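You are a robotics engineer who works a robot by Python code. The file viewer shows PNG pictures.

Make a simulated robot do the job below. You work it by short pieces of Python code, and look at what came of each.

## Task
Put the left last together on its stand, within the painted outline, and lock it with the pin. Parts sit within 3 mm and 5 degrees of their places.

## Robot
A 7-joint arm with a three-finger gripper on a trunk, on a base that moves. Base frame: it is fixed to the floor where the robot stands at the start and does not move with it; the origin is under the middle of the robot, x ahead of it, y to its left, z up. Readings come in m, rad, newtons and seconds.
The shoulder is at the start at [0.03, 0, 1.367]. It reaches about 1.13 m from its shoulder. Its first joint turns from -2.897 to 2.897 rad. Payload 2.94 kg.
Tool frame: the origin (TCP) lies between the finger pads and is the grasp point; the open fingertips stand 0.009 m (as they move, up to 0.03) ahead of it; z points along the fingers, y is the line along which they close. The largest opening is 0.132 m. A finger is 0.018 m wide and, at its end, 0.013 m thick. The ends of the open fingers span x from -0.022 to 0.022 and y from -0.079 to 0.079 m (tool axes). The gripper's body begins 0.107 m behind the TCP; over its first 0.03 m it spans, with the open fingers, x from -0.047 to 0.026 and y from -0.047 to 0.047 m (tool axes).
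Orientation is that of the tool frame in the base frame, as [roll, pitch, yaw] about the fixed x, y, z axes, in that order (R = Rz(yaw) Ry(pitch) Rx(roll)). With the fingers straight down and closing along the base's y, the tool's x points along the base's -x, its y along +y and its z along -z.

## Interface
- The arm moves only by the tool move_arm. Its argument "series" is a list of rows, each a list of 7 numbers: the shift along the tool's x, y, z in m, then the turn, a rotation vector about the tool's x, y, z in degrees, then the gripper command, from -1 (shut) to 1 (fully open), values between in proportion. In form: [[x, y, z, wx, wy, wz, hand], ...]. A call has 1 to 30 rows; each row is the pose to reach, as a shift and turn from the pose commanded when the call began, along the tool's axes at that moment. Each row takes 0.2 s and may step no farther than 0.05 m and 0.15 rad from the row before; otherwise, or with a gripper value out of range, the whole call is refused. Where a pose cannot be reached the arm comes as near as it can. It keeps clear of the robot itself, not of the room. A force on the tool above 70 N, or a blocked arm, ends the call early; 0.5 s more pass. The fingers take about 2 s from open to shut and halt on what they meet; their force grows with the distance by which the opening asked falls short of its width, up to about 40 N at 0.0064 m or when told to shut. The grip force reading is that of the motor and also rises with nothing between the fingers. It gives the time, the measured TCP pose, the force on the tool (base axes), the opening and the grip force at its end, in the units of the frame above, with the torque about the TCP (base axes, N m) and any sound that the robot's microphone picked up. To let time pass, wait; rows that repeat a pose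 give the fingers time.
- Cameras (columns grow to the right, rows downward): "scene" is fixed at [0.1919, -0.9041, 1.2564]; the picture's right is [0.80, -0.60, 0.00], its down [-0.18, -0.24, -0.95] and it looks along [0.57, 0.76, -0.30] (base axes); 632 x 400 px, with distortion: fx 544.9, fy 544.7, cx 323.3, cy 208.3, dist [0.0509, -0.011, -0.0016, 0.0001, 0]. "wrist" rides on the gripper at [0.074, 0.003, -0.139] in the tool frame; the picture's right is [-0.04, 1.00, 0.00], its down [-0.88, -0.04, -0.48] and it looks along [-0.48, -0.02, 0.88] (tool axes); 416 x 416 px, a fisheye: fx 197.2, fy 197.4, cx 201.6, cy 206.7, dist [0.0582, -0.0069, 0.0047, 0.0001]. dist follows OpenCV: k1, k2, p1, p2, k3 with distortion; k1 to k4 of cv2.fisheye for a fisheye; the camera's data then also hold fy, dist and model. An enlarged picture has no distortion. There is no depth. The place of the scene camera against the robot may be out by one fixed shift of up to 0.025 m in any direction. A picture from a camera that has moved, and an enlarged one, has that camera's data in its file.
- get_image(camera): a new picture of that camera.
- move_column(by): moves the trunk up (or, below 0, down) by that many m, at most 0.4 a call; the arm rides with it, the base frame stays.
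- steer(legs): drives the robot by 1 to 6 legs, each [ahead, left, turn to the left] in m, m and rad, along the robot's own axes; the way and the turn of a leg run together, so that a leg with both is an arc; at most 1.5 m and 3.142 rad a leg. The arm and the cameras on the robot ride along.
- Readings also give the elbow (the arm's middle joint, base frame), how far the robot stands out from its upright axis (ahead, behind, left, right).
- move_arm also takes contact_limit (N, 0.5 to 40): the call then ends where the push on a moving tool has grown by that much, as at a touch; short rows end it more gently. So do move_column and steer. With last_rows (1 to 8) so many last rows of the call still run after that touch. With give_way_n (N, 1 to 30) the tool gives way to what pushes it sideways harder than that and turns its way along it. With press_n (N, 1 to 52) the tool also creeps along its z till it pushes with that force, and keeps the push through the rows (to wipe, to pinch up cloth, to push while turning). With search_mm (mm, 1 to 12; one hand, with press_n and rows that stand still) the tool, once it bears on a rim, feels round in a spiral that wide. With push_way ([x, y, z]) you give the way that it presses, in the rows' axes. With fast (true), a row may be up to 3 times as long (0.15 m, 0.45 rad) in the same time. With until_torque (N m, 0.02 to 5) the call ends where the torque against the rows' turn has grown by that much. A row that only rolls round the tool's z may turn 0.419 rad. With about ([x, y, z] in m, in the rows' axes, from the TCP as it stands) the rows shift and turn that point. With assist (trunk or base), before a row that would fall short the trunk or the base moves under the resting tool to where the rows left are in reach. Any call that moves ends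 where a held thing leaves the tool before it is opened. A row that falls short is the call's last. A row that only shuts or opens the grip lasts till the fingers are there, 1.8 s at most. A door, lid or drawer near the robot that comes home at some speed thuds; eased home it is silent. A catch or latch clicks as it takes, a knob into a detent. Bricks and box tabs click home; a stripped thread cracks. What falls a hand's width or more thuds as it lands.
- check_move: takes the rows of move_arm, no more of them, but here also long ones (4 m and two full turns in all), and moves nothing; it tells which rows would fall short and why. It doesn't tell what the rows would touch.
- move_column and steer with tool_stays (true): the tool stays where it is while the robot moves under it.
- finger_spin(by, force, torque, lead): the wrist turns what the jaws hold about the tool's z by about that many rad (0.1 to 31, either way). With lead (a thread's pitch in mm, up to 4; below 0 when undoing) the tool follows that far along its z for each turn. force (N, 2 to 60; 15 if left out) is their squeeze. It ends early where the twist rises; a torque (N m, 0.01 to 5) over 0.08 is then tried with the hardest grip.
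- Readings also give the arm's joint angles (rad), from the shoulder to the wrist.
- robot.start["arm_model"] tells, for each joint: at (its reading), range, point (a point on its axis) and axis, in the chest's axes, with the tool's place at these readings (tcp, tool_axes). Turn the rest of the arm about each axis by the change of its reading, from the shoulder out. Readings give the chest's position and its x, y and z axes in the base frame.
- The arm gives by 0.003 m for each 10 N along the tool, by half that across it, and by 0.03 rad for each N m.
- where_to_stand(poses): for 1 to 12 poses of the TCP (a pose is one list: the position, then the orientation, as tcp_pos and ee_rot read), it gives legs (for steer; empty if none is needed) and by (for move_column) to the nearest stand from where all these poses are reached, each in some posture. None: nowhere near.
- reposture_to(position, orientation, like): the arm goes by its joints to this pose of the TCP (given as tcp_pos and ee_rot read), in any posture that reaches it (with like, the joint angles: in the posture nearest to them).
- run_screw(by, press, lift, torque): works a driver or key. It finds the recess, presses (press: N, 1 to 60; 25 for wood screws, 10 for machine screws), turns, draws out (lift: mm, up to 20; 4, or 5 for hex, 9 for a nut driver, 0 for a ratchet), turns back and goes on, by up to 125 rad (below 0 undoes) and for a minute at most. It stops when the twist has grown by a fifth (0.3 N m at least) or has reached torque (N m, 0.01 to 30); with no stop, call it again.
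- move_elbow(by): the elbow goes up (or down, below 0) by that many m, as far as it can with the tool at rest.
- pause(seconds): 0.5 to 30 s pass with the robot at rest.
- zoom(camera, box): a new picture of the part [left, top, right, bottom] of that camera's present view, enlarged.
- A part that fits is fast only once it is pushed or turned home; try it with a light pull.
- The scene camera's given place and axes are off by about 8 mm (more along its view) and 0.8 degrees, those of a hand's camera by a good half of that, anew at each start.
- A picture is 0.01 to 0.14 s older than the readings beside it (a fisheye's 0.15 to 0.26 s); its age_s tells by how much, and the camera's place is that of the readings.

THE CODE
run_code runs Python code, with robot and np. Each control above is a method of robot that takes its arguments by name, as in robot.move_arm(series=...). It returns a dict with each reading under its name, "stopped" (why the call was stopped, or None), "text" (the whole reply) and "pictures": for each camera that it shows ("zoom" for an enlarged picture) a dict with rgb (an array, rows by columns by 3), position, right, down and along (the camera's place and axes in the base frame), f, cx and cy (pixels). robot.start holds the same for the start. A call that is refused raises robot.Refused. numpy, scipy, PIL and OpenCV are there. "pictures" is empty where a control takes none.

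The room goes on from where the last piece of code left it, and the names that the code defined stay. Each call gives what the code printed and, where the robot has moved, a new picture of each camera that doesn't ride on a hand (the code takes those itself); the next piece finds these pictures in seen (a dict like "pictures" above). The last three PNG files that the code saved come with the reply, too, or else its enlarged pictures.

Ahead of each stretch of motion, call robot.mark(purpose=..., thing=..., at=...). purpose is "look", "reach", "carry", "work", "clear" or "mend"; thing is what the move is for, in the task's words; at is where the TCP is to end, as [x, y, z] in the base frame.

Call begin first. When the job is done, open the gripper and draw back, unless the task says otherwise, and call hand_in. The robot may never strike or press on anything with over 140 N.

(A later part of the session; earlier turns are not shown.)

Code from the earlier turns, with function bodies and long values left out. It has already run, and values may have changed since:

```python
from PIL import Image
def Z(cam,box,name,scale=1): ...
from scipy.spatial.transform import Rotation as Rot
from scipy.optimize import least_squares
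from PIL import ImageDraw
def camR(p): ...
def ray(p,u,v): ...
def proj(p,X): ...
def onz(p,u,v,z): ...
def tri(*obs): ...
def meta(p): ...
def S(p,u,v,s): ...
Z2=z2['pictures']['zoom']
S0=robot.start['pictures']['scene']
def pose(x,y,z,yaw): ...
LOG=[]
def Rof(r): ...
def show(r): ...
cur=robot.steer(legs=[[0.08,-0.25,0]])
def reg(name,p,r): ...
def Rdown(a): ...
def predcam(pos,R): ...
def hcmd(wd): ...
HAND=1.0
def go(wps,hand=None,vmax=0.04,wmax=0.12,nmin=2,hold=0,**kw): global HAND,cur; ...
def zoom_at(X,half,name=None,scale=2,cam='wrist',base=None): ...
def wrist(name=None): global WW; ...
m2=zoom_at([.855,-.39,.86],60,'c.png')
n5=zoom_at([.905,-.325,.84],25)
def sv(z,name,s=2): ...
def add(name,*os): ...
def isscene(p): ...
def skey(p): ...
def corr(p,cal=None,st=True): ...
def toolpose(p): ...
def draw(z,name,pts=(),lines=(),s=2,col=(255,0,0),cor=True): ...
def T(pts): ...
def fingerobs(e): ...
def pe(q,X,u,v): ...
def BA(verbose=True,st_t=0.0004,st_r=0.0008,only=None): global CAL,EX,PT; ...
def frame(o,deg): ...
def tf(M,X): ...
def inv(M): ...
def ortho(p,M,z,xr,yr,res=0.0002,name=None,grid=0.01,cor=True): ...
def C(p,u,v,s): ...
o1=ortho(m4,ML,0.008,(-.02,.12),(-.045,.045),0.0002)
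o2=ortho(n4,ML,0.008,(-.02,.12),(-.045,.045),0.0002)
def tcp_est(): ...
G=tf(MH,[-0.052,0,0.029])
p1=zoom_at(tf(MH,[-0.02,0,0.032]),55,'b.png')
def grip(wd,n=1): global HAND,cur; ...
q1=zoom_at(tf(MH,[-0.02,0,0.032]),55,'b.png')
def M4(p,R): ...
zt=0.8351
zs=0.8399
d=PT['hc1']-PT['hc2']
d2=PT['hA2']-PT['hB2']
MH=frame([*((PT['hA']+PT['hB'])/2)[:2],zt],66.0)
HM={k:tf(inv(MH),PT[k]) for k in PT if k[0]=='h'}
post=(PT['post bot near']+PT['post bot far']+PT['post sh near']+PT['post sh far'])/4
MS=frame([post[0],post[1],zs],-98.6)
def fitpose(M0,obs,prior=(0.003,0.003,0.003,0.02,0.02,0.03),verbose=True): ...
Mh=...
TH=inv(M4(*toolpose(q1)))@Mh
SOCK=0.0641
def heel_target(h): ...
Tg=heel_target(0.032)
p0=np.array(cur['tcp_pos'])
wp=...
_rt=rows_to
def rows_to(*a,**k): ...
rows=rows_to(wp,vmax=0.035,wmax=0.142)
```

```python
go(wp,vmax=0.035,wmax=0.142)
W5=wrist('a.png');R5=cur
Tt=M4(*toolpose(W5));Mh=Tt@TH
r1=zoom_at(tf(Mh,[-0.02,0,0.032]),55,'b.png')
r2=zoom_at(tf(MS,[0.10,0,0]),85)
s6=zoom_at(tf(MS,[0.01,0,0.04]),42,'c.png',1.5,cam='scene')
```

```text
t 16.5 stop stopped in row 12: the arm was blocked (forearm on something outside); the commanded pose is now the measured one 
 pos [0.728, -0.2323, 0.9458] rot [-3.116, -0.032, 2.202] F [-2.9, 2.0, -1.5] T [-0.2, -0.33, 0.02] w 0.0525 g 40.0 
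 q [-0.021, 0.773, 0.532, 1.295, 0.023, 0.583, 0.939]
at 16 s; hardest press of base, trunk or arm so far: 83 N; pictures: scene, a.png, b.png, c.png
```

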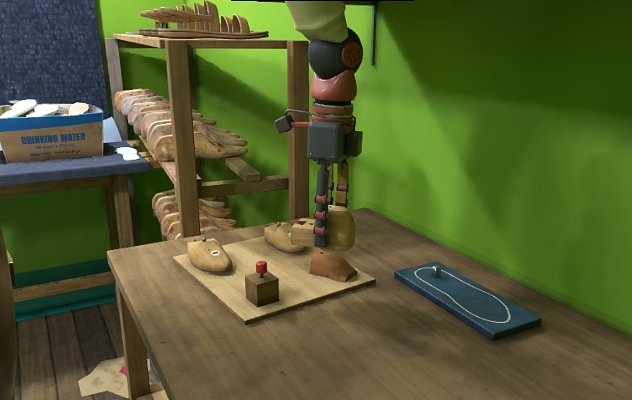

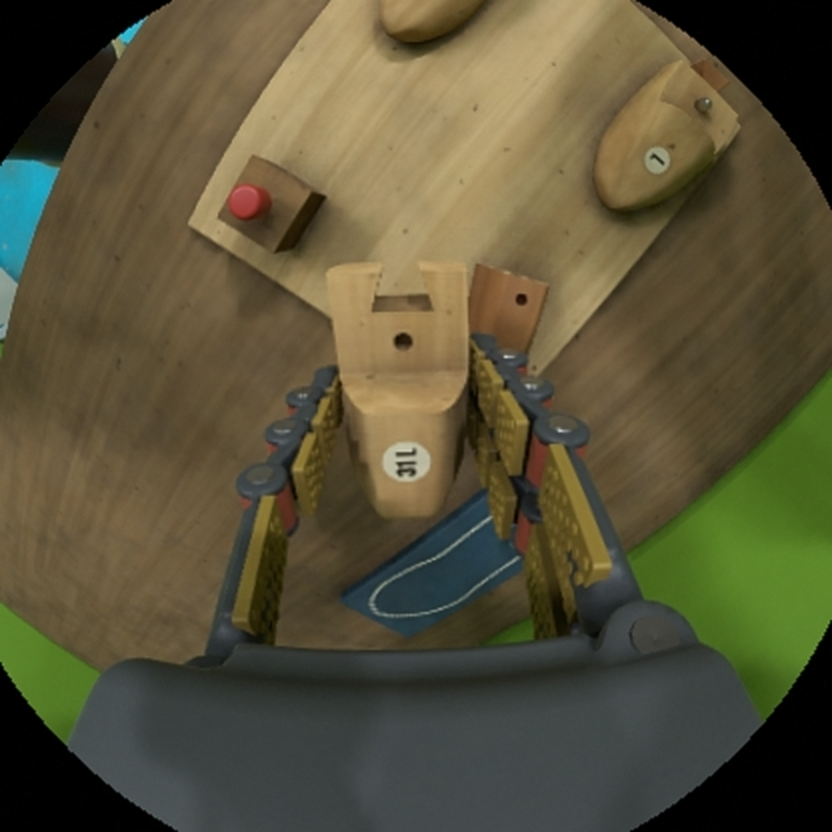

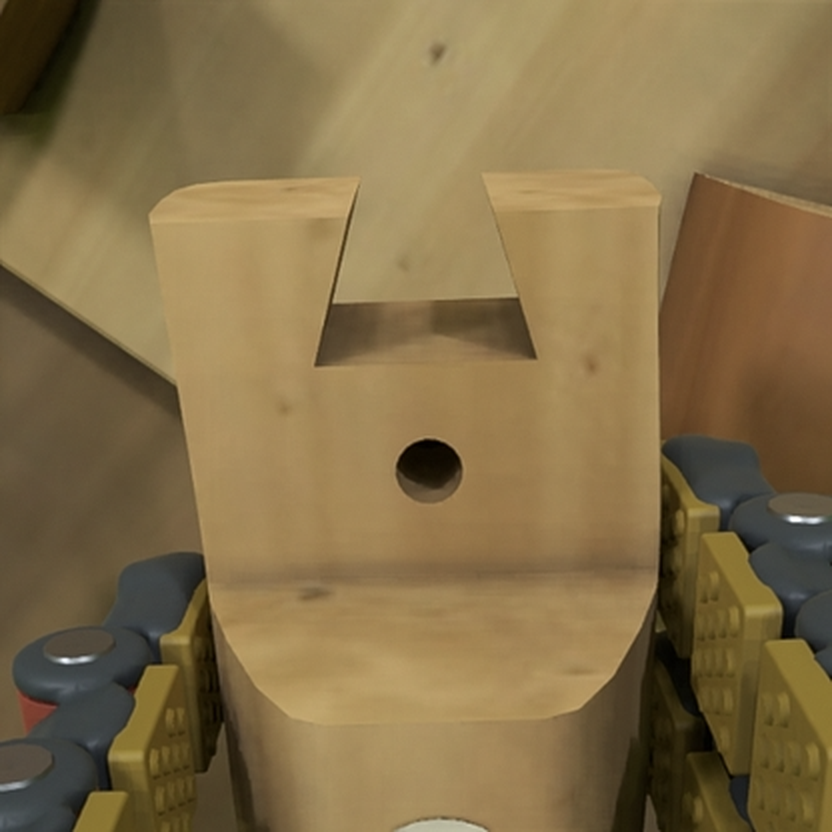

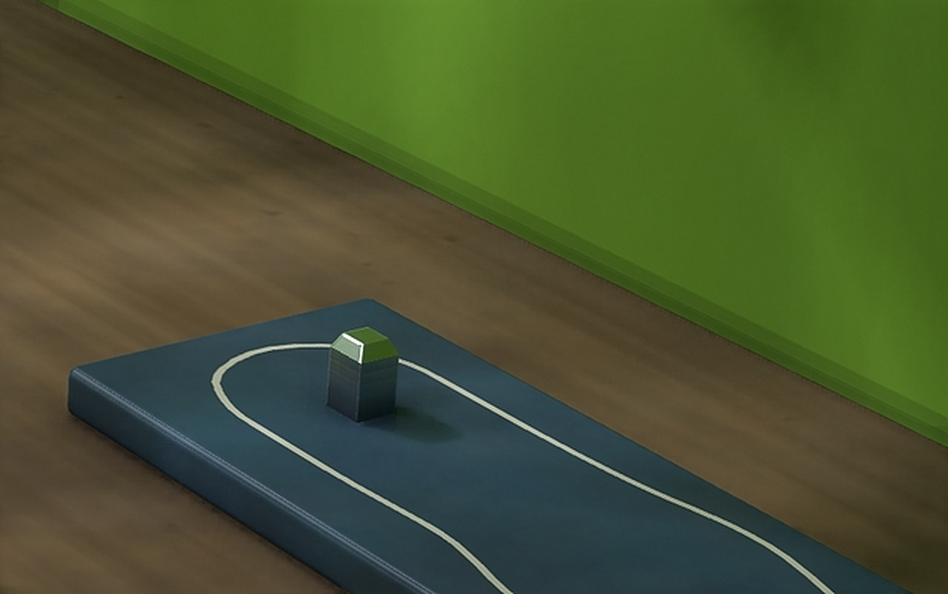

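```python
print(cur['text'])
t1=Z('scene',[220,0,430,110],'a.png',2)
t2=Z('scene',[220,0,325,40],'b.png',2)
t3=Z('scene',[335,0,440,70],'c.png',2)
```

```text
time_s: 16.5
tcp_pos: [0.728, -0.2323, 0.9458]
ee_rot: [-3.116, -0.032, 2.202]
contact_force: [-2.9, 2.0, -1.5]
ft_torque: [-0.2, -0.33, 0.02]
width: 0.0525
grip_force: 40.0
joint angles: [-0.021, 0.773, 0.532, 1.295, 0.023, 0.583, 0.939]
elbow: [0.4935, -0.2411, 1.5452]
joints allow a turn about the tool's z of: [1.92, -3.84]
the forearm leant on something, up to 98 N
trunk travel left (down, up): [-0.43, 0.11]
robot x, y, heading: [0.0842, -0.2473, -0.006]
stands out: [0.71, 0.285, 0.27, 0.27]
chest position: [0.0798, -0.2479, 1.3662]
chest axes: [[1.0, -0.0001, 0.0022], [0.0001, 1.0, -0.0008], [-0.0022, 0.0008, 1.0]]
hardest press of base, trunk or arm so far: 83 N
stops so far: 1
stopped in row 12: the arm was blocked (forearm on something outside); the commanded pose is now the measured one
at 16 s; hardest press of base, trunk or arm so far: 83 N; pictures: a.png, b.png, c.png
```

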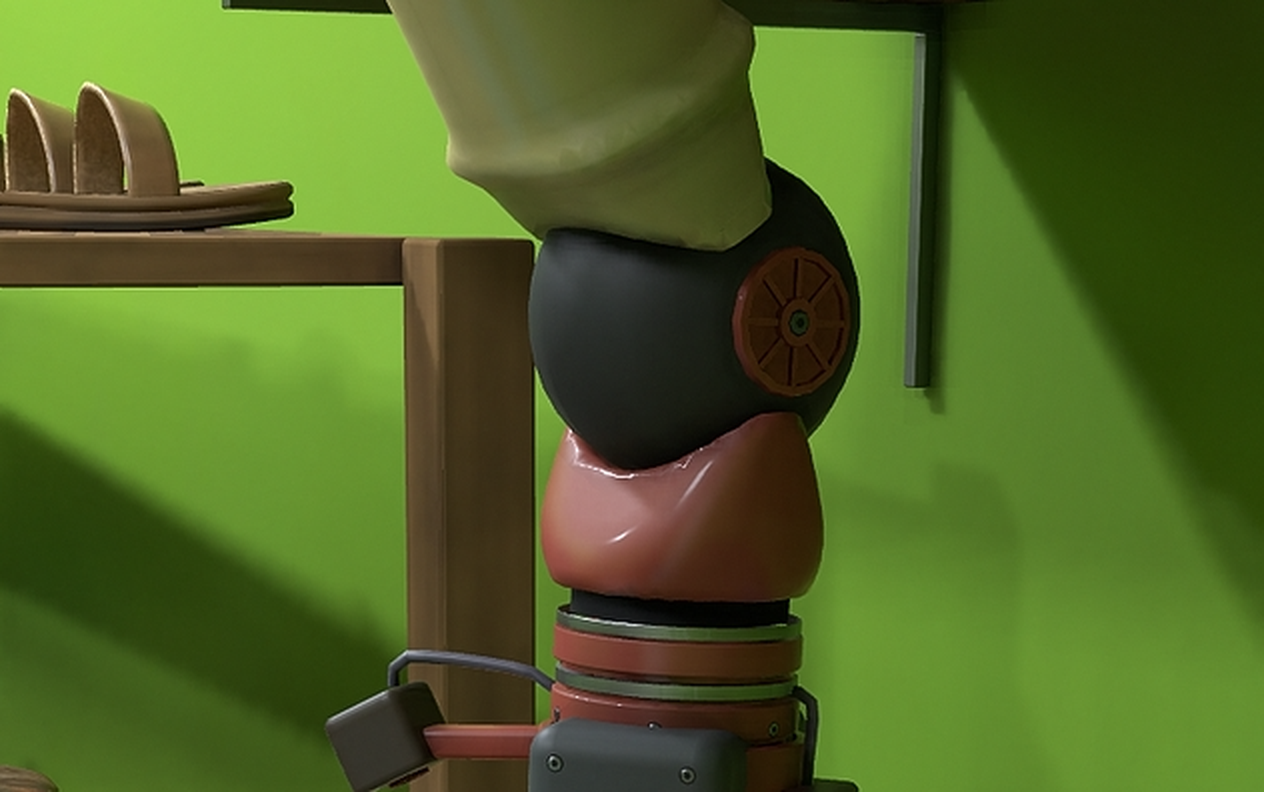

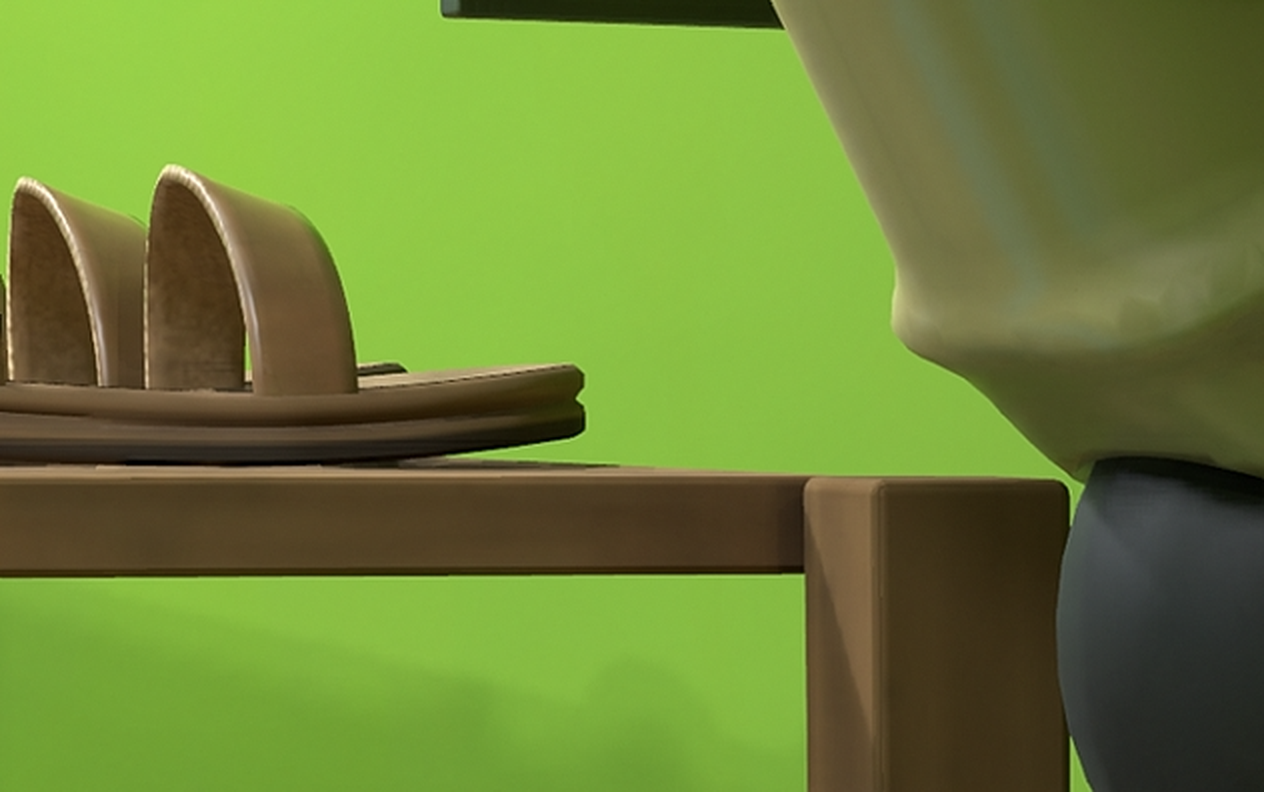

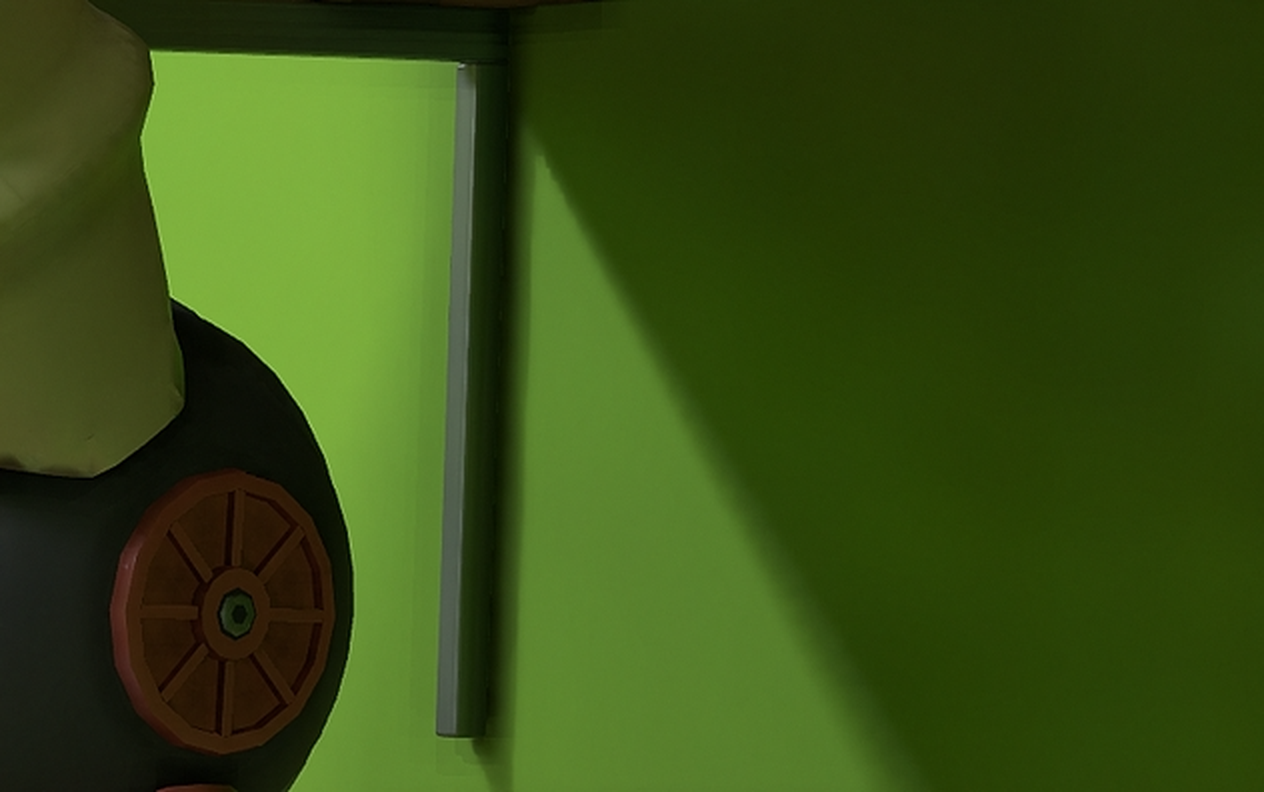

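```python
S0c=corr(S0)
ztab=0.825
A_=onz(*C(s6,65,0,1.5),ztab);B_=onz(*C(s6,947,445,1.5),ztab);print('wall/table',A_,B_,onz(S0c,365,208,ztab),onz(S0c,631,338,ztab))
dw=(B_-A_)/np.linalg.norm(B_-A_);nw=np.array([dw[1],-dw[0],0]);print(dw,nw,np.degrees(np.arctan2(dw[1],dw[0])))
def onplane(p,u,v,P0,n):
    o,d=ray(p,u,v);return o+d*((P0-o)@n)/(d@n)
for off in (0,0.01,0.02):
    P0=A_-nw*off
    b_bot=onplane(*C(t3,485,738,2),P0,nw);b_top=onplane(*C(t3,510,10,2),P0,nw);b_und=onplane(*C(t3,508,64,2),P0,nw)
    tip=onplane(*C(t2,455,19,2),b_und,dw)
    print(off,'bottom',b_bot,'top',b_top,'under',b_und,'tip',tip,'depth',(tip-b_und)@nw)
```

```text
wall/table [ 1.0968 -0.0163  0.825 ] [ 1.0358 -0.403   0.825 ] [1.0979 0.0895 0.825 ] [ 1.0035 -0.6094  0.825 ]
[-0.1557 -0.9878  0.    ] [-0.9878  0.1557  0.    ] -98.95752188825614
0 bottom [1.1136 0.0905 1.1769] top [1.1137 0.0907 1.3183] under [1.1137 0.0907 1.3081] tip [0.8263 0.136  1.3085] depth 0.29095545101706777
0.01 bottom [1.1259 0.1041 1.1758] top [1.1259 0.1042 1.3192] under [1.1259 0.1043 1.3089] tip [0.8346 0.1502 1.3092] depth 0.2949066894080375
0.02 bottom [1.1382 0.1176 1.1748] top [1.1382 0.1178 1.32  ] under [1.1382 0.1178 1.3096] tip [0.843  0.1644 1.31  ] depth 0.298857927799007
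at 16 s; hardest press of base, trunk or arm so far: 83 N; pictures: none, as the robot has not moved
```

```python
AM=robot.start['arm_model'];AP=np.array(AM['point']);AA=np.array(AM['axis']);AA/=np.linalg.norm(AA,axis=1)[:,None];AQ=np.array(AM['at']);AR=np.array(AM['range'])
def FK(q,chest,cax=np.eye(3)):
    M=M4(chest,np.array(cax).T);J=[]
    for i in range(7):
        J.append(tf(M,AP[i]))
        R=Rot.from_rotvec(AA[i]*(q[i]-AQ[i])).as_matrix();M=M@M4(AP[i]-R@AP[i],R)
    return np.array(J),tf(M,AM['tcp']),M[:3,:3]@np.array(AM['tool_axes']).T
J,t,R=FK(cur['joint angles'],cur['chest position'],cur['chest axes']);print(J,t,cur['tcp_pos'])
def dwall(X): return (np.array(X)-A_)@nw
fa=J[4]-J[5];fa/=np.linalg.norm(fa);print('forearm dir',fa)
for zz in (1.319,1.34):
    X=J[5]+fa*(zz-J[5][2])/fa[2];print(zz,X,'from wall',dwall(X))
draw(t1,'a.png',pts=[J[5],J[6]],lines=[[J[6],J[5],J[5]+fa*0.2]])
def clear(J,depth=0.38,zu=1.309):
    # least distance of forearm/upper arm axis from the shelf slab
    P=np.r_[np.linspace(J[5],J[4],15),np.linspace(J[4],J[3],5),np.linspace(J[3],J[2],6)]
    dx=np.maximum(dwall(P)-depth,0);dz=np.maximum(zu-P[:,2],0);return np.hypot(dx,dz).min()
print('now',clear(J),clear(J,0.35,1.319))
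def IK(pos,R,chest,q3,q0=None):
    q0=np.array(q0 if q0 is not None else [0,0.7,q3,1.0,0,1.0,0.])
    def res(x):
        q=np.r_[x[:2],q3,x[2:]];J,t,Rr=FK(q,chest);return np.r_[t-pos,0.2*Rot.from_matrix(Rr@R.T).as_rotvec()]
    s=least_squares(res,np.delete(q0,2),bounds=(np.delete(AR[:,0],2),np.delete(AR[:,1],2)));q=np.r_[s.x[:2],q3,s.x[2:]]
    return q,np.linalg.norm(s.fun)
poses={'heel hi':(.904,-.332,.92),'heel':(.904,-.332,.87),'fore pick':(.785,-.03,.86),'fore pick hi':(.785,-.03,.94),'fore place':(.889,-.42,.91),'pin pick':(.617,-.206,.89),'pin hi':(.617,-.206,.97),'pin mid':(.76,-.28,.975),'pin place':(.899,-.358,.975),'now':(.71,-.232,.94)}
for zc_ in (1.05,1.0,0.95):
  print('chest',zc_)
  for k,p in poses.items():
    out=[]
    for q3 in (0.1,0.35,0.6):
        q,e=IK(np.array(p),Rdown(180),[.087,-.247,zc_],q3);J,_,_=FK(q,[.087,-.247,zc_]);out.append('e%.3f cl%.3f q2 %.2f q4 %.2f q6 %.2f ez %.2f'%(e,clear(J),q[1],q[3],q[5],J[3][2]))
    print('  %-12s'%k,' | '.join(out))
```

```text
[[ 0.1081 -0.2463  1.1894]
 [ 0.1074 -0.246   1.3674]
 [ 0.2629 -0.2423  1.5281]
 [ 0.4894 -0.2375  1.5476]
 [ 0.5935 -0.2356  1.4563]
 [ 0.7391 -0.2331  1.2163]
 [ 0.7365 -0.2324  1.1463]] [ 0.729  -0.2305  0.9485] [0.728, -0.2323, 0.9458]
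forearm dir [-0.5187 -0.0088  0.8549]
1.319 [ 0.6768 -0.2342  1.319 ] from wall 0.38098323134339146
1.34 [ 0.664  -0.2344  1.34  ] from wall 0.3935358855889416
now 0.001062695349801801 0.026881873995998153
chest 1.05
  heel hi      e0.000 cl0.044 q2 0.91 q4 0.87 q6 1.27 ez 1.27 | e0.000 cl0.055 q2 0.82 q4 0.67 q6 1.31 ez 1.25 | e0.000 cl0.076 q2 0.76 q4 0.40 q6 1.39 ez 1.22
  heel         e0.000 cl0.068 q2 0.95 q4 0.91 q6 1.18 ez 1.26 | e0.000 cl0.079 q2 0.85 q4 0.72 q6 1.22 ez 1.24 | e0.000 cl0.100 q2 0.79 q4 0.46 q6 1.30 ez 1.21
  fore pick    e0.000 cl0.095 q2 0.74 q4 1.36 q6 0.95 ez 1.34 | e0.000 cl0.100 q2 0.62 q4 1.19 q6 0.98 ez 1.32 | e0.000 cl0.108 q2 0.52 q4 1.00 q6 1.03 ez 1.31
  fore pick hi e0.000 cl0.050 q2 0.65 q4 1.30 q6 1.09 ez 1.36 | e0.000 cl0.053 q2 0.54 q4 1.13 q6 1.12 ez 1.35 | e0.000 cl0.059 q2 0.44 q4 0.94 q6 1.17 ez 1.33
  fore place   e0.000 cl0.049 q2 0.92 q4 0.88 q6 1.25 ez 1.27 | e0.000 cl0.060 q2 0.82 q4 0.68 q6 1.29 ez 1.25 | e0.000 cl0.081 q2 0.76 q4 0.41 q6 1.37 ez 1.22
  pin pick     e0.000 cl0.146 q2 0.34 q4 2.00 q6 0.70 ez 1.45 | e0.000 cl0.148 q2 0.21 q4 1.86 q6 0.73 ez 1.44 | e0.000 cl0.151 q2 0.07 q4 1.70 q6 0.77 ez 1.42
  pin hi       e0.000 cl0.096 q2 0.22 q4 1.94 q6 0.88 ez 1.47 | e0.000 cl0.096 q2 0.09 q4 1.79 q6 0.91 ez 1.46 | e0.000 cl0.096 q2 -0.04 q4 1.63 q6 0.95 ez 1.44
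  pin mid      e0.000 cl0.017 q2 0.50 q4 1.49 q6 1.06 ez 1.41 | e0.000 cl0.019 q2 0.38 q4 1.33 q6 1.09 ez 1.40 | e0.000 cl0.023 q2 0.26 q4 1.15 q6 1.13 ez 1.38
  pin place    e0.000 cl0.017 q2 0.88 q4 0.80 q6 1.37 ez 1.29 | e0.000 cl0.029 q2 0.79 q4 0.59 q6 1.41 ez 1.27 | e0.000 cl0.051 q2 0.74 q4 0.29 q6 1.51 ez 1.23
  now          e0.000 cl0.061 q2 0.43 q4 1.69 q6 0.92 ez 1.43 | e0.000 cl0.063 q2 0.31 q4 1.54 q6 0.94 ez 1.42 | e0.000 cl0.067 q2 0.18 q4 1.37 q6 0.99 ez 1.40
chest 1.0
  heel hi      e0.000 cl0.069 q2 0.88 q4 0.80 q6 1.36 ez 1.23 | e0.000 cl0.081 q2 0.80 q4 0.59 q6 1.41 ez 1.21 | e0.000 cl0.105 q2 0.75 q4 0.29 q6 1.51 ez 1.17
  heel         e0.000 cl0.091 q2 0.91 q4 0.87 q6 1.27 ez 1.22 | e0.000 cl0.104 q2 0.82 q4 0.67 q6 1.31 ez 1.20 | e0.000 cl0.125 q2 0.76 q4 0.40 q6 1.39 ez 1.17
  fore pick    e0.000 cl0.109 q2 0.68 q4 1.33 q6 1.03 ez 1.30 | e0.000 cl0.115 q2 0.57 q4 1.16 q6 1.06 ez 1.29 | e0.000 cl0.123 q2 0.46 q4 0.97 q6 1.11 ez 1.27
  fore pick hi e0.000 cl0.061 q2 0.61 q4 1.25 q6 1.18 ez 1.33 | e0.000 cl0.065 q2 0.50 q4 1.08 q6 1.21 ez 1.31 | e0.000 cl0.071 q2 0.40 q4 0.88 q6 1.26 ez 1.29
  fore place   e0.000 cl0.073 q2 0.89 q4 0.81 q6 1.34 ez 1.23 | e0.000 cl0.086 q2 0.80 q4 0.61 q6 1.39 ez 1.21 | e0.000 cl0.109 q2 0.75 q4 0.32 q6 1.48 ez 1.17
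  pin pick     e0.000 cl0.153 q2 0.26 q4 1.97 q6 0.81 ez 1.41 | e0.000 cl0.155 q2 0.13 q4 1.82 q6 0.84 ez 1.40 | e0.000 cl0.157 q2 -0.01 q4 1.66 q6 0.89 ez 1.39
  pin hi       e0.000 cl0.096 q2 0.16 q4 1.88 q6 1.00 ez 1.43 | e0.000 cl0.096 q2 0.03 q4 1.73 q6 1.03 ez 1.42 | e0.000 cl0.096 q2 -0.10 q4 1.57 q6 1.07 ez 1.40
  pin mid      e0.000 cl0.026 q2 0.46 q4 1.43 q6 1.16 ez 1.37 | e0.000 cl0.029 q2 0.34 q4 1.27 q6 1.19 ez 1.36 | e0.000 cl0.033 q2 0.23 q4 1.08 q6 1.23 ez 1.34
  pin place    e0.000 cl0.044 q2 0.87 q4 0.70 q6 1.48 ez 1.24 | e0.000 cl0.058 q2 0.79 q4 0.47 q6 1.54 ez 1.22 | e0.000 cl0.066 q2 0.79 q4 0.07 q6 1.68 ez 1.16
  now          e0.000 cl0.069 q2 0.38 q4 1.64 q6 1.02 ez 1.39 | e0.000 cl0.071 q2 0.26 q4 1.49 q6 1.05 ez 1.38 | e0.000 cl0.075 q2 0.13 q4 1.32 q6 1.09 ez 1.36
chest 0.95
  heel hi      e0.000 cl0.098 q2 0.87 q4 0.70 q6 1.47 ez 1.19 | e0.000 cl0.111 q2 0.80 q4 0.47 q6 1.53 ez 1.16 | e0.000 cl0.121 q2 0.80 q4 0.07 q6 1.68 ez 1.10
  heel         e0.000 cl0.118 q2 0.88 q4 0.80 q6 1.36 ez 1.18 | e0.000 cl0.131 q2 0.80 q4 0.59 q6 1.41 ez 1.16 | e0.000 cl0.155 q2 0.75 q4 0.29 q6 1.51 ez 1.12
  fore pick    e0.000 cl0.125 q2 0.64 q4 1.28 q6 1.12 ez 1.27 | e0.000 cl0.129 q2 0.52 q4 1.11 q6 1.15 ez 1.26 | e0.000 cl0.137 q2 0.42 q4 0.92 q6 1.21 ez 1.24
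  fore pick hi e0.000 cl0.073 q2 0.58 q4 1.18 q6 1.28 ez 1.29 | e0.000 cl0.077 q2 0.47 q4 1.00 q6 1.32 ez 1.27 | e0.000 cl0.082 q2 0.38 q4 0.79 q6 1.37 ez 1.25
  fore place   e0.000 cl0.101 q2 0.87 q4 0.72 q6 1.45 ez 1.19 | e0.000 cl0.115 q2 0.79 q4 0.50 q6 1.50 ez 1.16 | e0.000 cl0.131 q2 0.78 q4 0.14 q6 1.63 ez 1.11
  pin pick     e0.000 cl0.159 q2 0.20 q4 1.92 q6 0.93 ez 1.37 | e0.000 cl0.160 q2 0.07 q4 1.77 q6 0.96 ez 1.36 | e0.000 cl0.162 q2 -0.07 q4 1.61 q6 1.00 ez 1.35
  pin hi       e0.000 cl0.096 q2 0.12 q4 1.81 q6 1.11 ez 1.38 | e0.000 cl0.096 q2 -0.01 q4 1.66 q6 1.14 ez 1.37 | e0.000 cl0.096 q2 -0.14 q4 1.49 q6 1.19 ez 1.35
  pin mid      e0.000 cl0.036 q2 0.43 q4 1.35 q6 1.27 ez 1.33 | e0.000 cl0.039 q2 0.31 q4 1.19 q6 1.29 ez 1.32 | e0.000 cl0.044 q2 0.20 q4 1.00 q6 1.34 ez 1.30
  pin place    e0.000 cl0.066 q2 0.89 q4 0.54 q6 1.62 ez 1.18 | e0.000 cl0.066 q2 0.84 q4 0.25 q6 1.71 ez 1.15 | e0.009 cl0.068 q2 0.75 q4 0.03 q6 1.72 ez 1.12
  now          e0.000 cl0.078 q2 0.34 q4 1.58 q6 1.13 ez 1.35 | e0.000 cl0.080 q2 0.21 q4 1.43 q6 1.15 ez 1.34 | e0.000 cl0.083 q2 0.10 q4 1.25 q6 1.20 ez 1.32
at 16 s; hardest press of base, trunk or arm so far: 83 N; pictures: a.png
```

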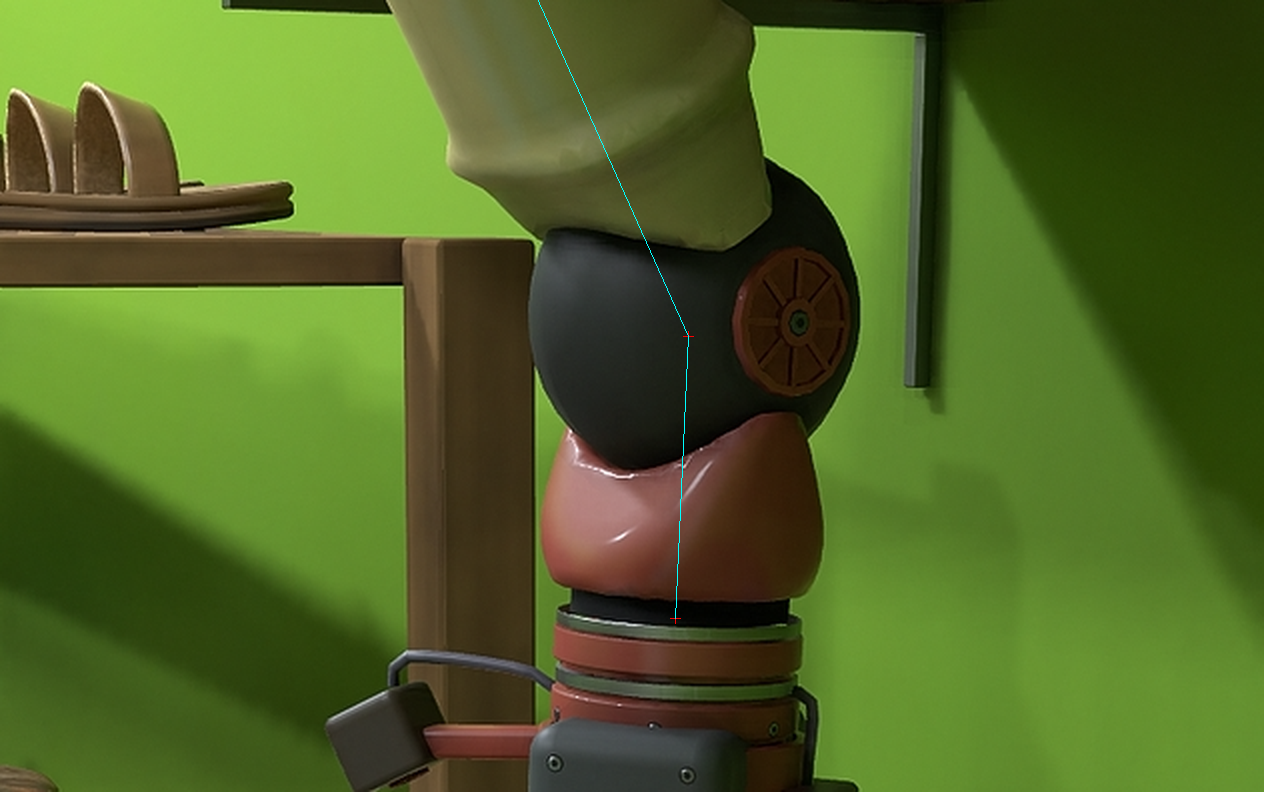

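```python
robot.mark(purpose='mend',thing='forearm off the wall shelf, trunk down so that the arm passes under it',at=[0.703,-0.232,0.94])
go([([0.703,-0.232,0.94],Rdown(126))],vmax=0.012)
print(cur['text'])
J,t,R=FK(cur['joint angles'],cur['chest position'],cur['chest axes']);print(clear(J,0.335,1.319))
o,d=ray(corr(S0),25,330);ax=np.array([.084,-.247]);dd=d[:2]/np.linalg.norm(d[:2]);print('body radius',abs(np.cross(dd,ax-o[:2])))
```

```text
t 18.1 stop None 
 pos [0.7067, -0.2292, 0.9377] rot [-3.134, -0.001, 2.199] F [1.5, 0.6, -1.7] T [0.0, 0.01, -0.01] w 0.0525 g 39.5 
 q [-0.031, 0.691, 0.593, 1.398, -0.002, 0.461, 0.974]
time_s: 18.1
tcp_pos: [0.7067, -0.2292, 0.9377]
ee_rot: [-3.134, -0.001, 2.199]
contact_force: [1.5, 0.6, -1.7]
ft_torque: [0.0, 0.01, -0.01]
width: 0.0525
grip_force: 39.5
joint angles: [-0.031, 0.691, 0.593, 1.398, -0.002, 0.461, 0.974]
elbow: [0.4809, -0.2355, 1.5628]
joints allow a turn about the tool's z of: [1.92, -3.84]
the forearm leant on something, up to 40 N
trunk travel left (down, up): [-0.43, 0.11]
robot x, y, heading: [0.0842, -0.2473, -0.006]
stands out: [0.679, 0.284, 0.27, 0.27]
chest position: [0.0899, -0.248, 1.3651]
chest axes: [[1.0, 0.0, -0.0059], [0.0, 1.0, -0.0011], [0.0059, 0.0011, 1.0]]
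hardest press of base, trunk or arm so far: 83 N
stops so far: 1
0.06524114018270667
body radius 0.19211171421266868
at 18 s; hardest press of base, trunk or arm so far: 83 N; pictures: scene
```

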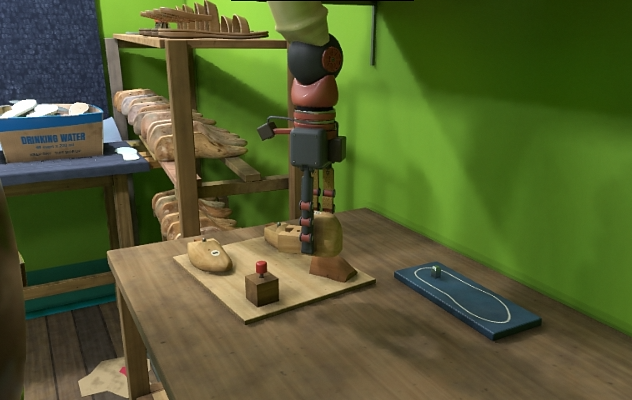

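```python
cur=robot.move_column(by=-0.40,tool_stays=True);print(cur['text'])
J,t,R=FK(cur['joint angles'],cur['chest position'],cur['chest axes']);print(clear(J,0.335,1.319),t)
```

```text
time_s: 25.8
tcp_pos: [0.7064, -0.2289, 0.9394]
ee_rot: [-3.136, -0.004, 2.201]
contact_force: [0.1, -0.4, -0.6]
ft_torque: [0.0, 0.01, 0.01]
width: 0.0525
grip_force: 40.3
joint angles: [-0.031, 0.44, 0.609, 1.454, -0.002, 0.641, 0.974]
elbow: [0.423, -0.24, 1.5196]
out of reach, approached as far as the arm can: row 1
trunk travel left (down, up): [-0.304, 0.236]
robot x, y, heading: [0.0842, -0.2473, -0.006]
stands out: [0.679, 0.284, 0.27, 0.27]
chest position: [0.0892, -0.2478, 1.2394]
chest axes: [[1.0, 0.0, -0.0055], [0.0, 1.0, -0.0011], [0.0055, 0.0011, 1.0]]
hardest press of base, trunk or arm so far: 83 N
stops so far: 1
0.07936474612676588 [ 0.704  -0.2287  0.9412]
at 26 s; hardest press of base, trunk or arm so far: 83 N; pictures: scene
```

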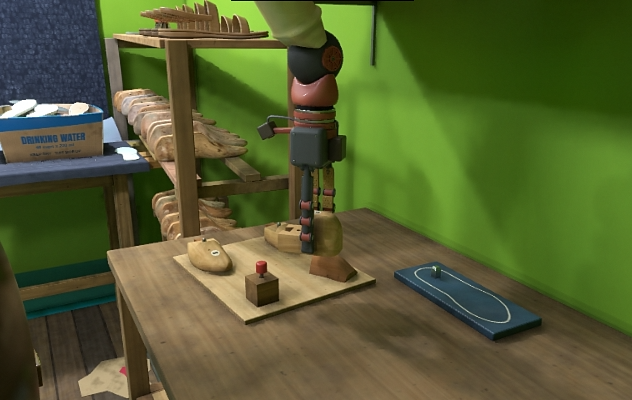

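```python
cur=robot.move_column(by=-0.27,tool_stays=True);print(cur['text'])
J,t,R=FK(cur['joint angles'],cur['chest position'],cur['chest axes']);print(clear(J,0.335,1.319),t)
```

```text
time_s: 33.5
tcp_pos: [0.7061, -0.2288, 0.9395]
ee_rot: [-3.136, -0.004, 2.201]
contact_force: [0.2, -0.8, -1.2]
ft_torque: [0.01, -0.03, -0.02]
width: 0.0525
grip_force: 40.3
joint angles: [-0.031, 0.148, 0.492, 1.377, 0.0, 1.124, 0.972]
elbow: [0.3115, -0.2385, 1.3507]
trunk travel left (down, up): [-0.034, 0.506]
robot x, y, heading: [0.0842, -0.2473, -0.006]
stands out: [0.678, 0.284, 0.27, 0.27]
chest position: [0.0871, -0.2469, 0.9762]
chest axes: [[1.0, 0.0, -0.0048], [0.0, 1.0, -0.001], [0.0048, 0.001, 1.0]]
hardest press of base, trunk or arm so far: 83 N
stops so far: 1
0.10625661896997635 [ 0.7046 -0.2267  0.9424]
at 33 s; hardest press of base, trunk or arm so far: 83 N; pictures: scene
```

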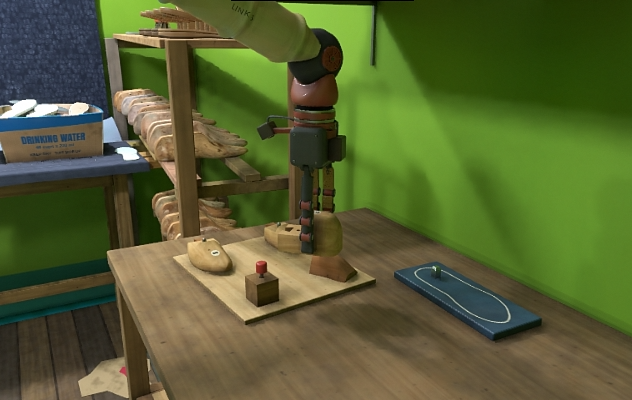

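```python
def shelfcheck(rows,start=None):
    r=start or cur;p0=np.array(r['tcp_pos']);R0=Rof(r);out=[]
    for dz,q3 in ((0,0.45),(0.04,0.2)):
        q=np.array(r['joint angles']);m=9;ch=np.array(r['chest position'])+[0,0,dz]
        for row in rows[::2]+rows[-1:]:
            q,e=IK(p0+R0@np.array(row[:3]),R0@Rot.from_rotvec(np.radians(row[3:6])).as_matrix(),ch,q3,np.clip(q,AR[:,0]+1e-3,AR[:,1]-1e-3))
            m=min(m,clear(FK(q,ch)[0],0.335,1.319))
        out.append(round(m,3))
    return out
def now_clear():
    J,t,R=FK(cur['joint angles'],cur['chest position'],cur['chest axes']);print('shelf clearance of axis',round(clear(J,0.335,1.319),3),'chest z',cur['chest position'][2])
wp=[([0.80,-0.275,0.93],Rdown(190)),(Tg[:3,3]+[-0.015,0.008,0.018],Rdown(250)),(Tg[:3,3],Tg[:3,:3])]
rows=rows_to(wp,vmax=0.03,wmax=0.135);print(len(rows),shelfcheck(rows));print(robot.check_move(series=rows)['text'])
```

```text
20 [np.float64(0.085), np.float64(0.068)]
every row is in reach
at 33 s; hardest press of base, trunk or arm so far: 83 N; pictures: scene
```

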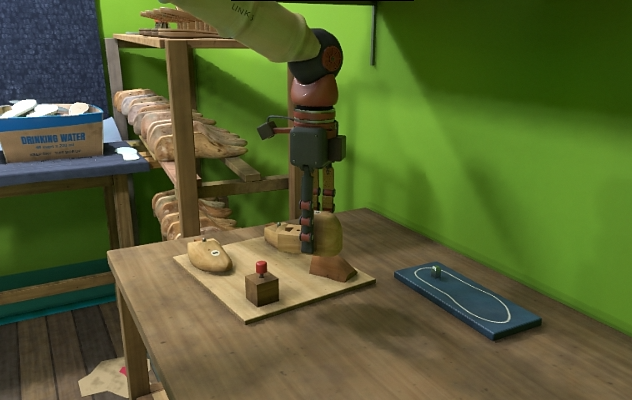

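```python
robot.mark(purpose='carry',thing='heel part onto the post of the stand',at=list(map(float,heel_target(0)[:3,3])))
wp=[([0.79,-0.27,0.92],Rdown(185)),(Tg[:3,3]+[-0.015,0.008,0.008],Rdown(250)),(Tg[:3,3],Tg[:3,:3])]
go(wp,vmax=0.03,wmax=0.135);now_clear()
W6=wrist('a.png');R6=cur
Tt=M4(*toolpose(W6));Mh=Tt@TH
r1=zoom_at(tf(Mh,[-0.02,0,0.032]),55,'b.png')
r2=zoom_at(tf(MS,[0.10,0,0]),85)
s6=zoom_at(tf(MS,[0.01,0,0.04]),42,'c.png',1.5,cam='scene')
```

```text
t 38.3 stop None 
 pos [0.9043, -0.3314, 0.9034] rot [-3.136, -0.002, -1.724] F [0.1, 0.7, -1.6] T [0.01, -0.03, 0.01] w 0.0525 g 40.5 
 q [0.105, 0.801, 0.223, 0.733, -0.002, 1.37, -1.522]
shelf clearance of axis 0.106 chest z 0.9771
at 38 s; hardest press of base, trunk or arm so far: 83 N; pictures: scene, a.png, b.png, c.png
```

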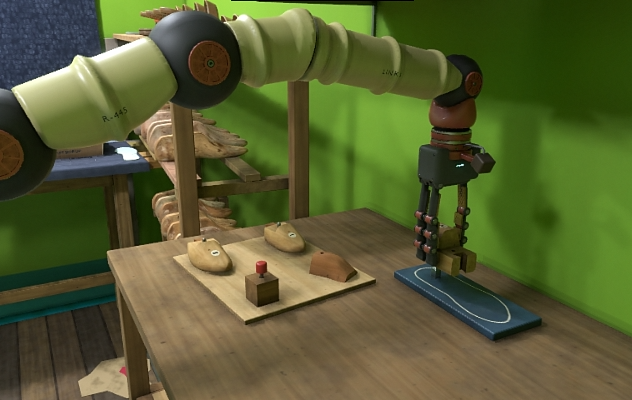

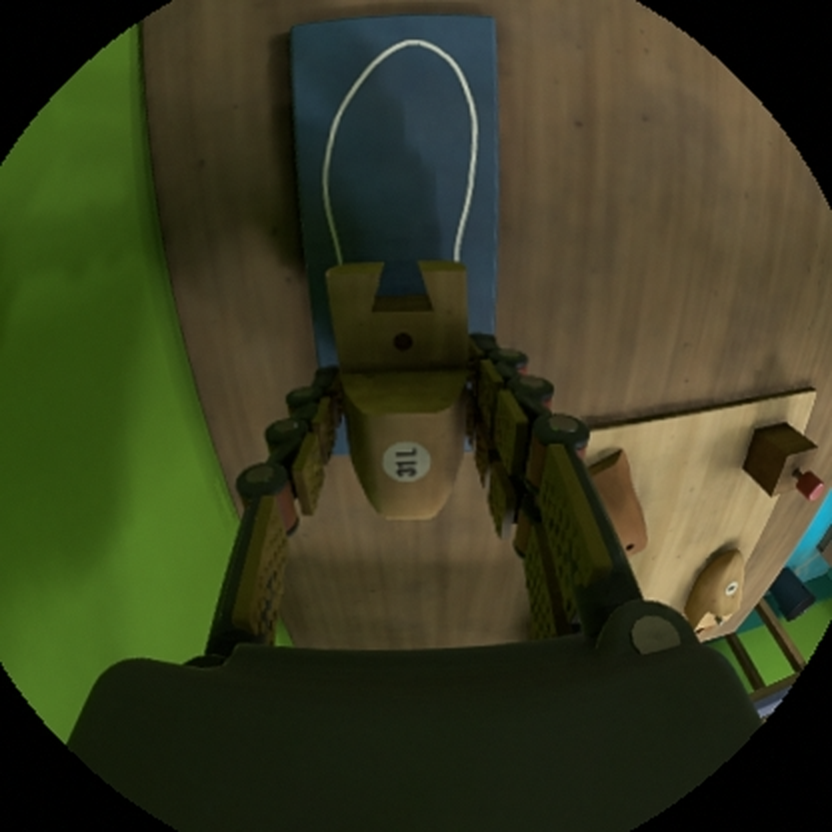

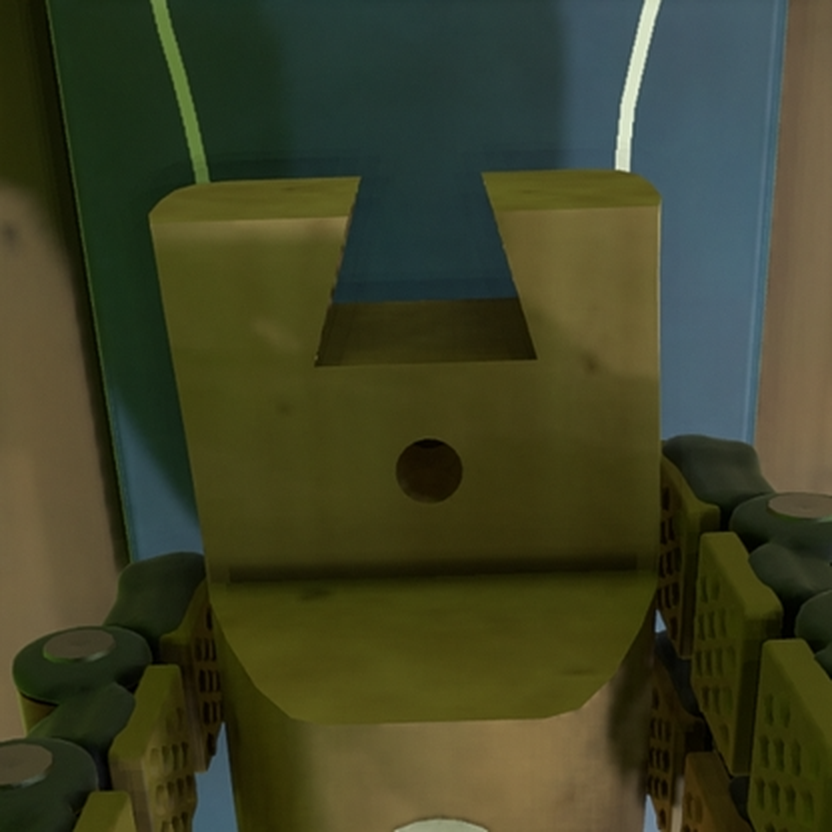

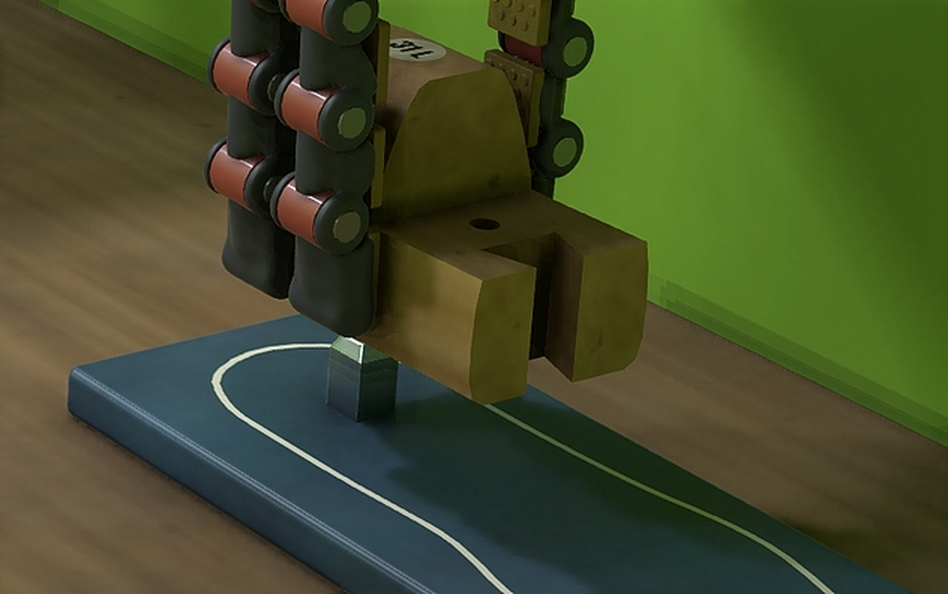

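```python
from scipy import ndimage as ndi
from scipy.spatial import cKDTree
def outline_pts(p,M,xr=(-.045,.18),yr=(-.043,.043),res=0.0002):
    im=ortho(p,M,0,xr,yr,res,grid=0).astype(float)
    g=im[...,0]*0.5+im[...,1]*0.5;g=ndi.gaussian_filter(g,1.0)
    s=4.0
    gxx=ndi.gaussian_filter(g,s,order=(0,2));gyy=ndi.gaussian_filter(g,s,order=(2,0));gxy=ndi.gaussian_filter(g,s,order=(1,1))
    gx=ndi.gaussian_filter(g,s,order=(0,1));gy=ndi.gaussian_filter(g,s,order=(1,0))
    lam=(gxx+gyy)/2-np.sqrt(((gxx-gyy)/2)**2+gxy**2)
    th=0.5*np.arctan2(2*gxy,gxx-gyy)+np.pi/2;nx,ny=np.cos(th),np.sin(th)
    t=-(gx*nx+gy*ny)/np.minimum(lam,-1e-9)
    ok=(lam<-1.0)&(np.abs(t*nx)<.5)&(np.abs(t*ny)<.5)
    v,u=np.nonzero(ok);return np.c_[xr[0]+(u+(t*nx)[ok])*res,yr[1]-(v+(t*ny)[ok])*res]
r3=zoom_at(tf(MS,[0.125,0,0]),62)
r4=zoom_at(tf(MS,[-0.056,0,0]),60)
sfull=zoom_at(tf(MS,[0.07,0,0.0]),50,cam='scene')
Pa=outline_pts(m2,MS);Pb=outline_pts(Z2,MS);Pc=outline_pts(r2,MS);Pd=outline_pts(r3,MS);Pe=outline_pts(n5,MS)
import matplotlib;matplotlib.use('Agg');import matplotlib.pyplot as plt
fig,ax=plt.subplots(figsize=(16,7))
for P,c in ((Pa,'r'),(Pb,'g'),(Pd,'b'),(Pe,'k')): ax.plot(P[:,0]*1000,P[:,1]*1000,c+'.',ms=1)
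ax.set_aspect('equal');ax.grid();fig.tight_layout();fig.savefig('a.png');plt.close()
o1=ortho(W6,MS,0,(-.07,.2),(-.06,.06),0.00025);o2=ortho(r4,MS,0,(-.07,.2),(-.06,.06),0.00025)
Image.fromarray(np.r_[o1,o2]).save('b.png')
```

```text
Traceback (most recent call last):
  File "code36", line 19, in <module>
    import matplotlib;matplotlib.use('Agg');import matplotlib.pyplot as plt
    ^^^^^^^^^^^^^^^^^
ModuleNotFoundError: No module named 'matplotlib'
at 38 s; hardest press of base, trunk or arm so far: 83 N; pictures: 088_zoom.png, 089_zoom.png, 090_zoom.png
```

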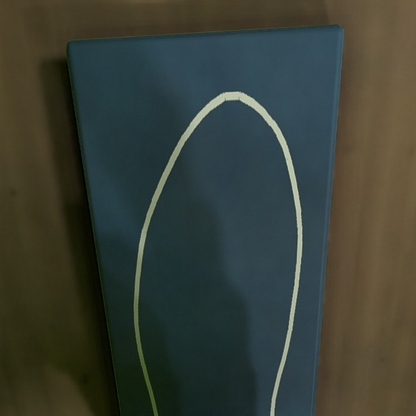

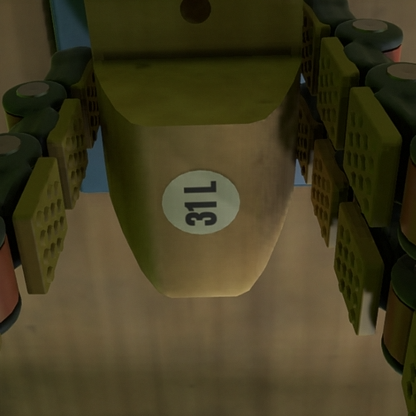

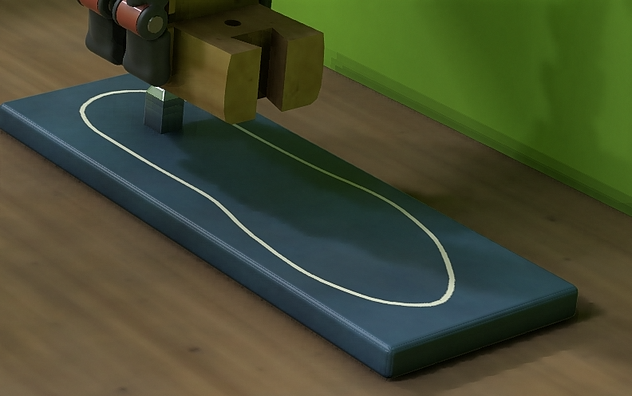

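```python
def plot(sets,name,xr=(-.05,.18),yr=(-.045,.045),res=0.00018):
    im=Image.new('RGB',(int((xr[1]-xr[0])/res),int((yr[1]-yr[0])/res)),'white');d=ImageDraw.Draw(im)
    for g in np.arange(np.ceil(xr[0]*100)/100,xr[1],.01): u=(g-xr[0])/res;d.line([u,0,u,im.height],fill=(220,220,220));d.text((u,0),'%d'%round(g*1000),fill='black')
    for g in np.arange(np.ceil(yr[0]*100)/100,yr[1],.01): v=(yr[1]-g)/res;d.line([0,v,im.width,v],fill=(220,220,220));d.text((0,v),'%d'%round(g*1000),fill='black')
    for P,c in sets:
        for x,y in P[:,:2]: d.point([(x-xr[0])/res,(yr[1]-y)/res],fill=c)
    im.save(name)
plot([(Pa,'red'),(Pb,'green'),(Pd,'blue'),(Pe,'black')],'a.png')
o1=ortho(W6,MS,0,(-.07,.2),(-.06,.06),0.00025);o2=ortho(r4,MS,0,(-.07,.2),(-.06,.06),0.00025)
Image.fromarray(np.r_[o1,o2]).save('b.png')
hobs_w=[(*C(r1,u,v,2),HM[k]) for k,u,v in [('hc1',150,222),('hA',350,215),('hA2',314,366),('hB',494,210),('hB2',538,359),('hc2',660,205),('hhole',429.5,471)]]
Mh6=fitpose(Mh,hobs_w,prior=(.002,.002,.0005,.003,.003,.02))
print(inv(MS)@Mh6)
Ls=[tf(Mh6,[HM[k] for k in ['hc1','hA','hA2','hB2','hB','hc2','hstep2','hstep','hc1']])]+[tf(MS,[[.006,-.006,0],[.006,-.006,.016],[.006,.006,.016],[.006,.006,0],[.006,-.006,0],[-.006,-.006,0],[-.006,-.006,.016]])]
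draw(s6,'c.png',lines=Ls,pts=[tf(Mh6,HM['hhole'])],s=1.5)
```

```text
delta mm [0.1  0.01 0.27] deg [-0.01  0.03 -0.15] res [-0.5  0.2  0.4 -0.1  0.8 -0.1 -0.1  0.6 -0.7 -0.6  0.3  0.1 -0.2 -0.3]
[[ 1.      0.003   0.0017  0.0646]
 [-0.003   1.     -0.0015  0.0014]
 [-0.0017  0.0015  1.      0.031 ]
 [ 0.      0.      0.      1.    ]]
at 38 s; hardest press of base, trunk or arm so far: 83 N; pictures: a.png, b.png, c.png
```

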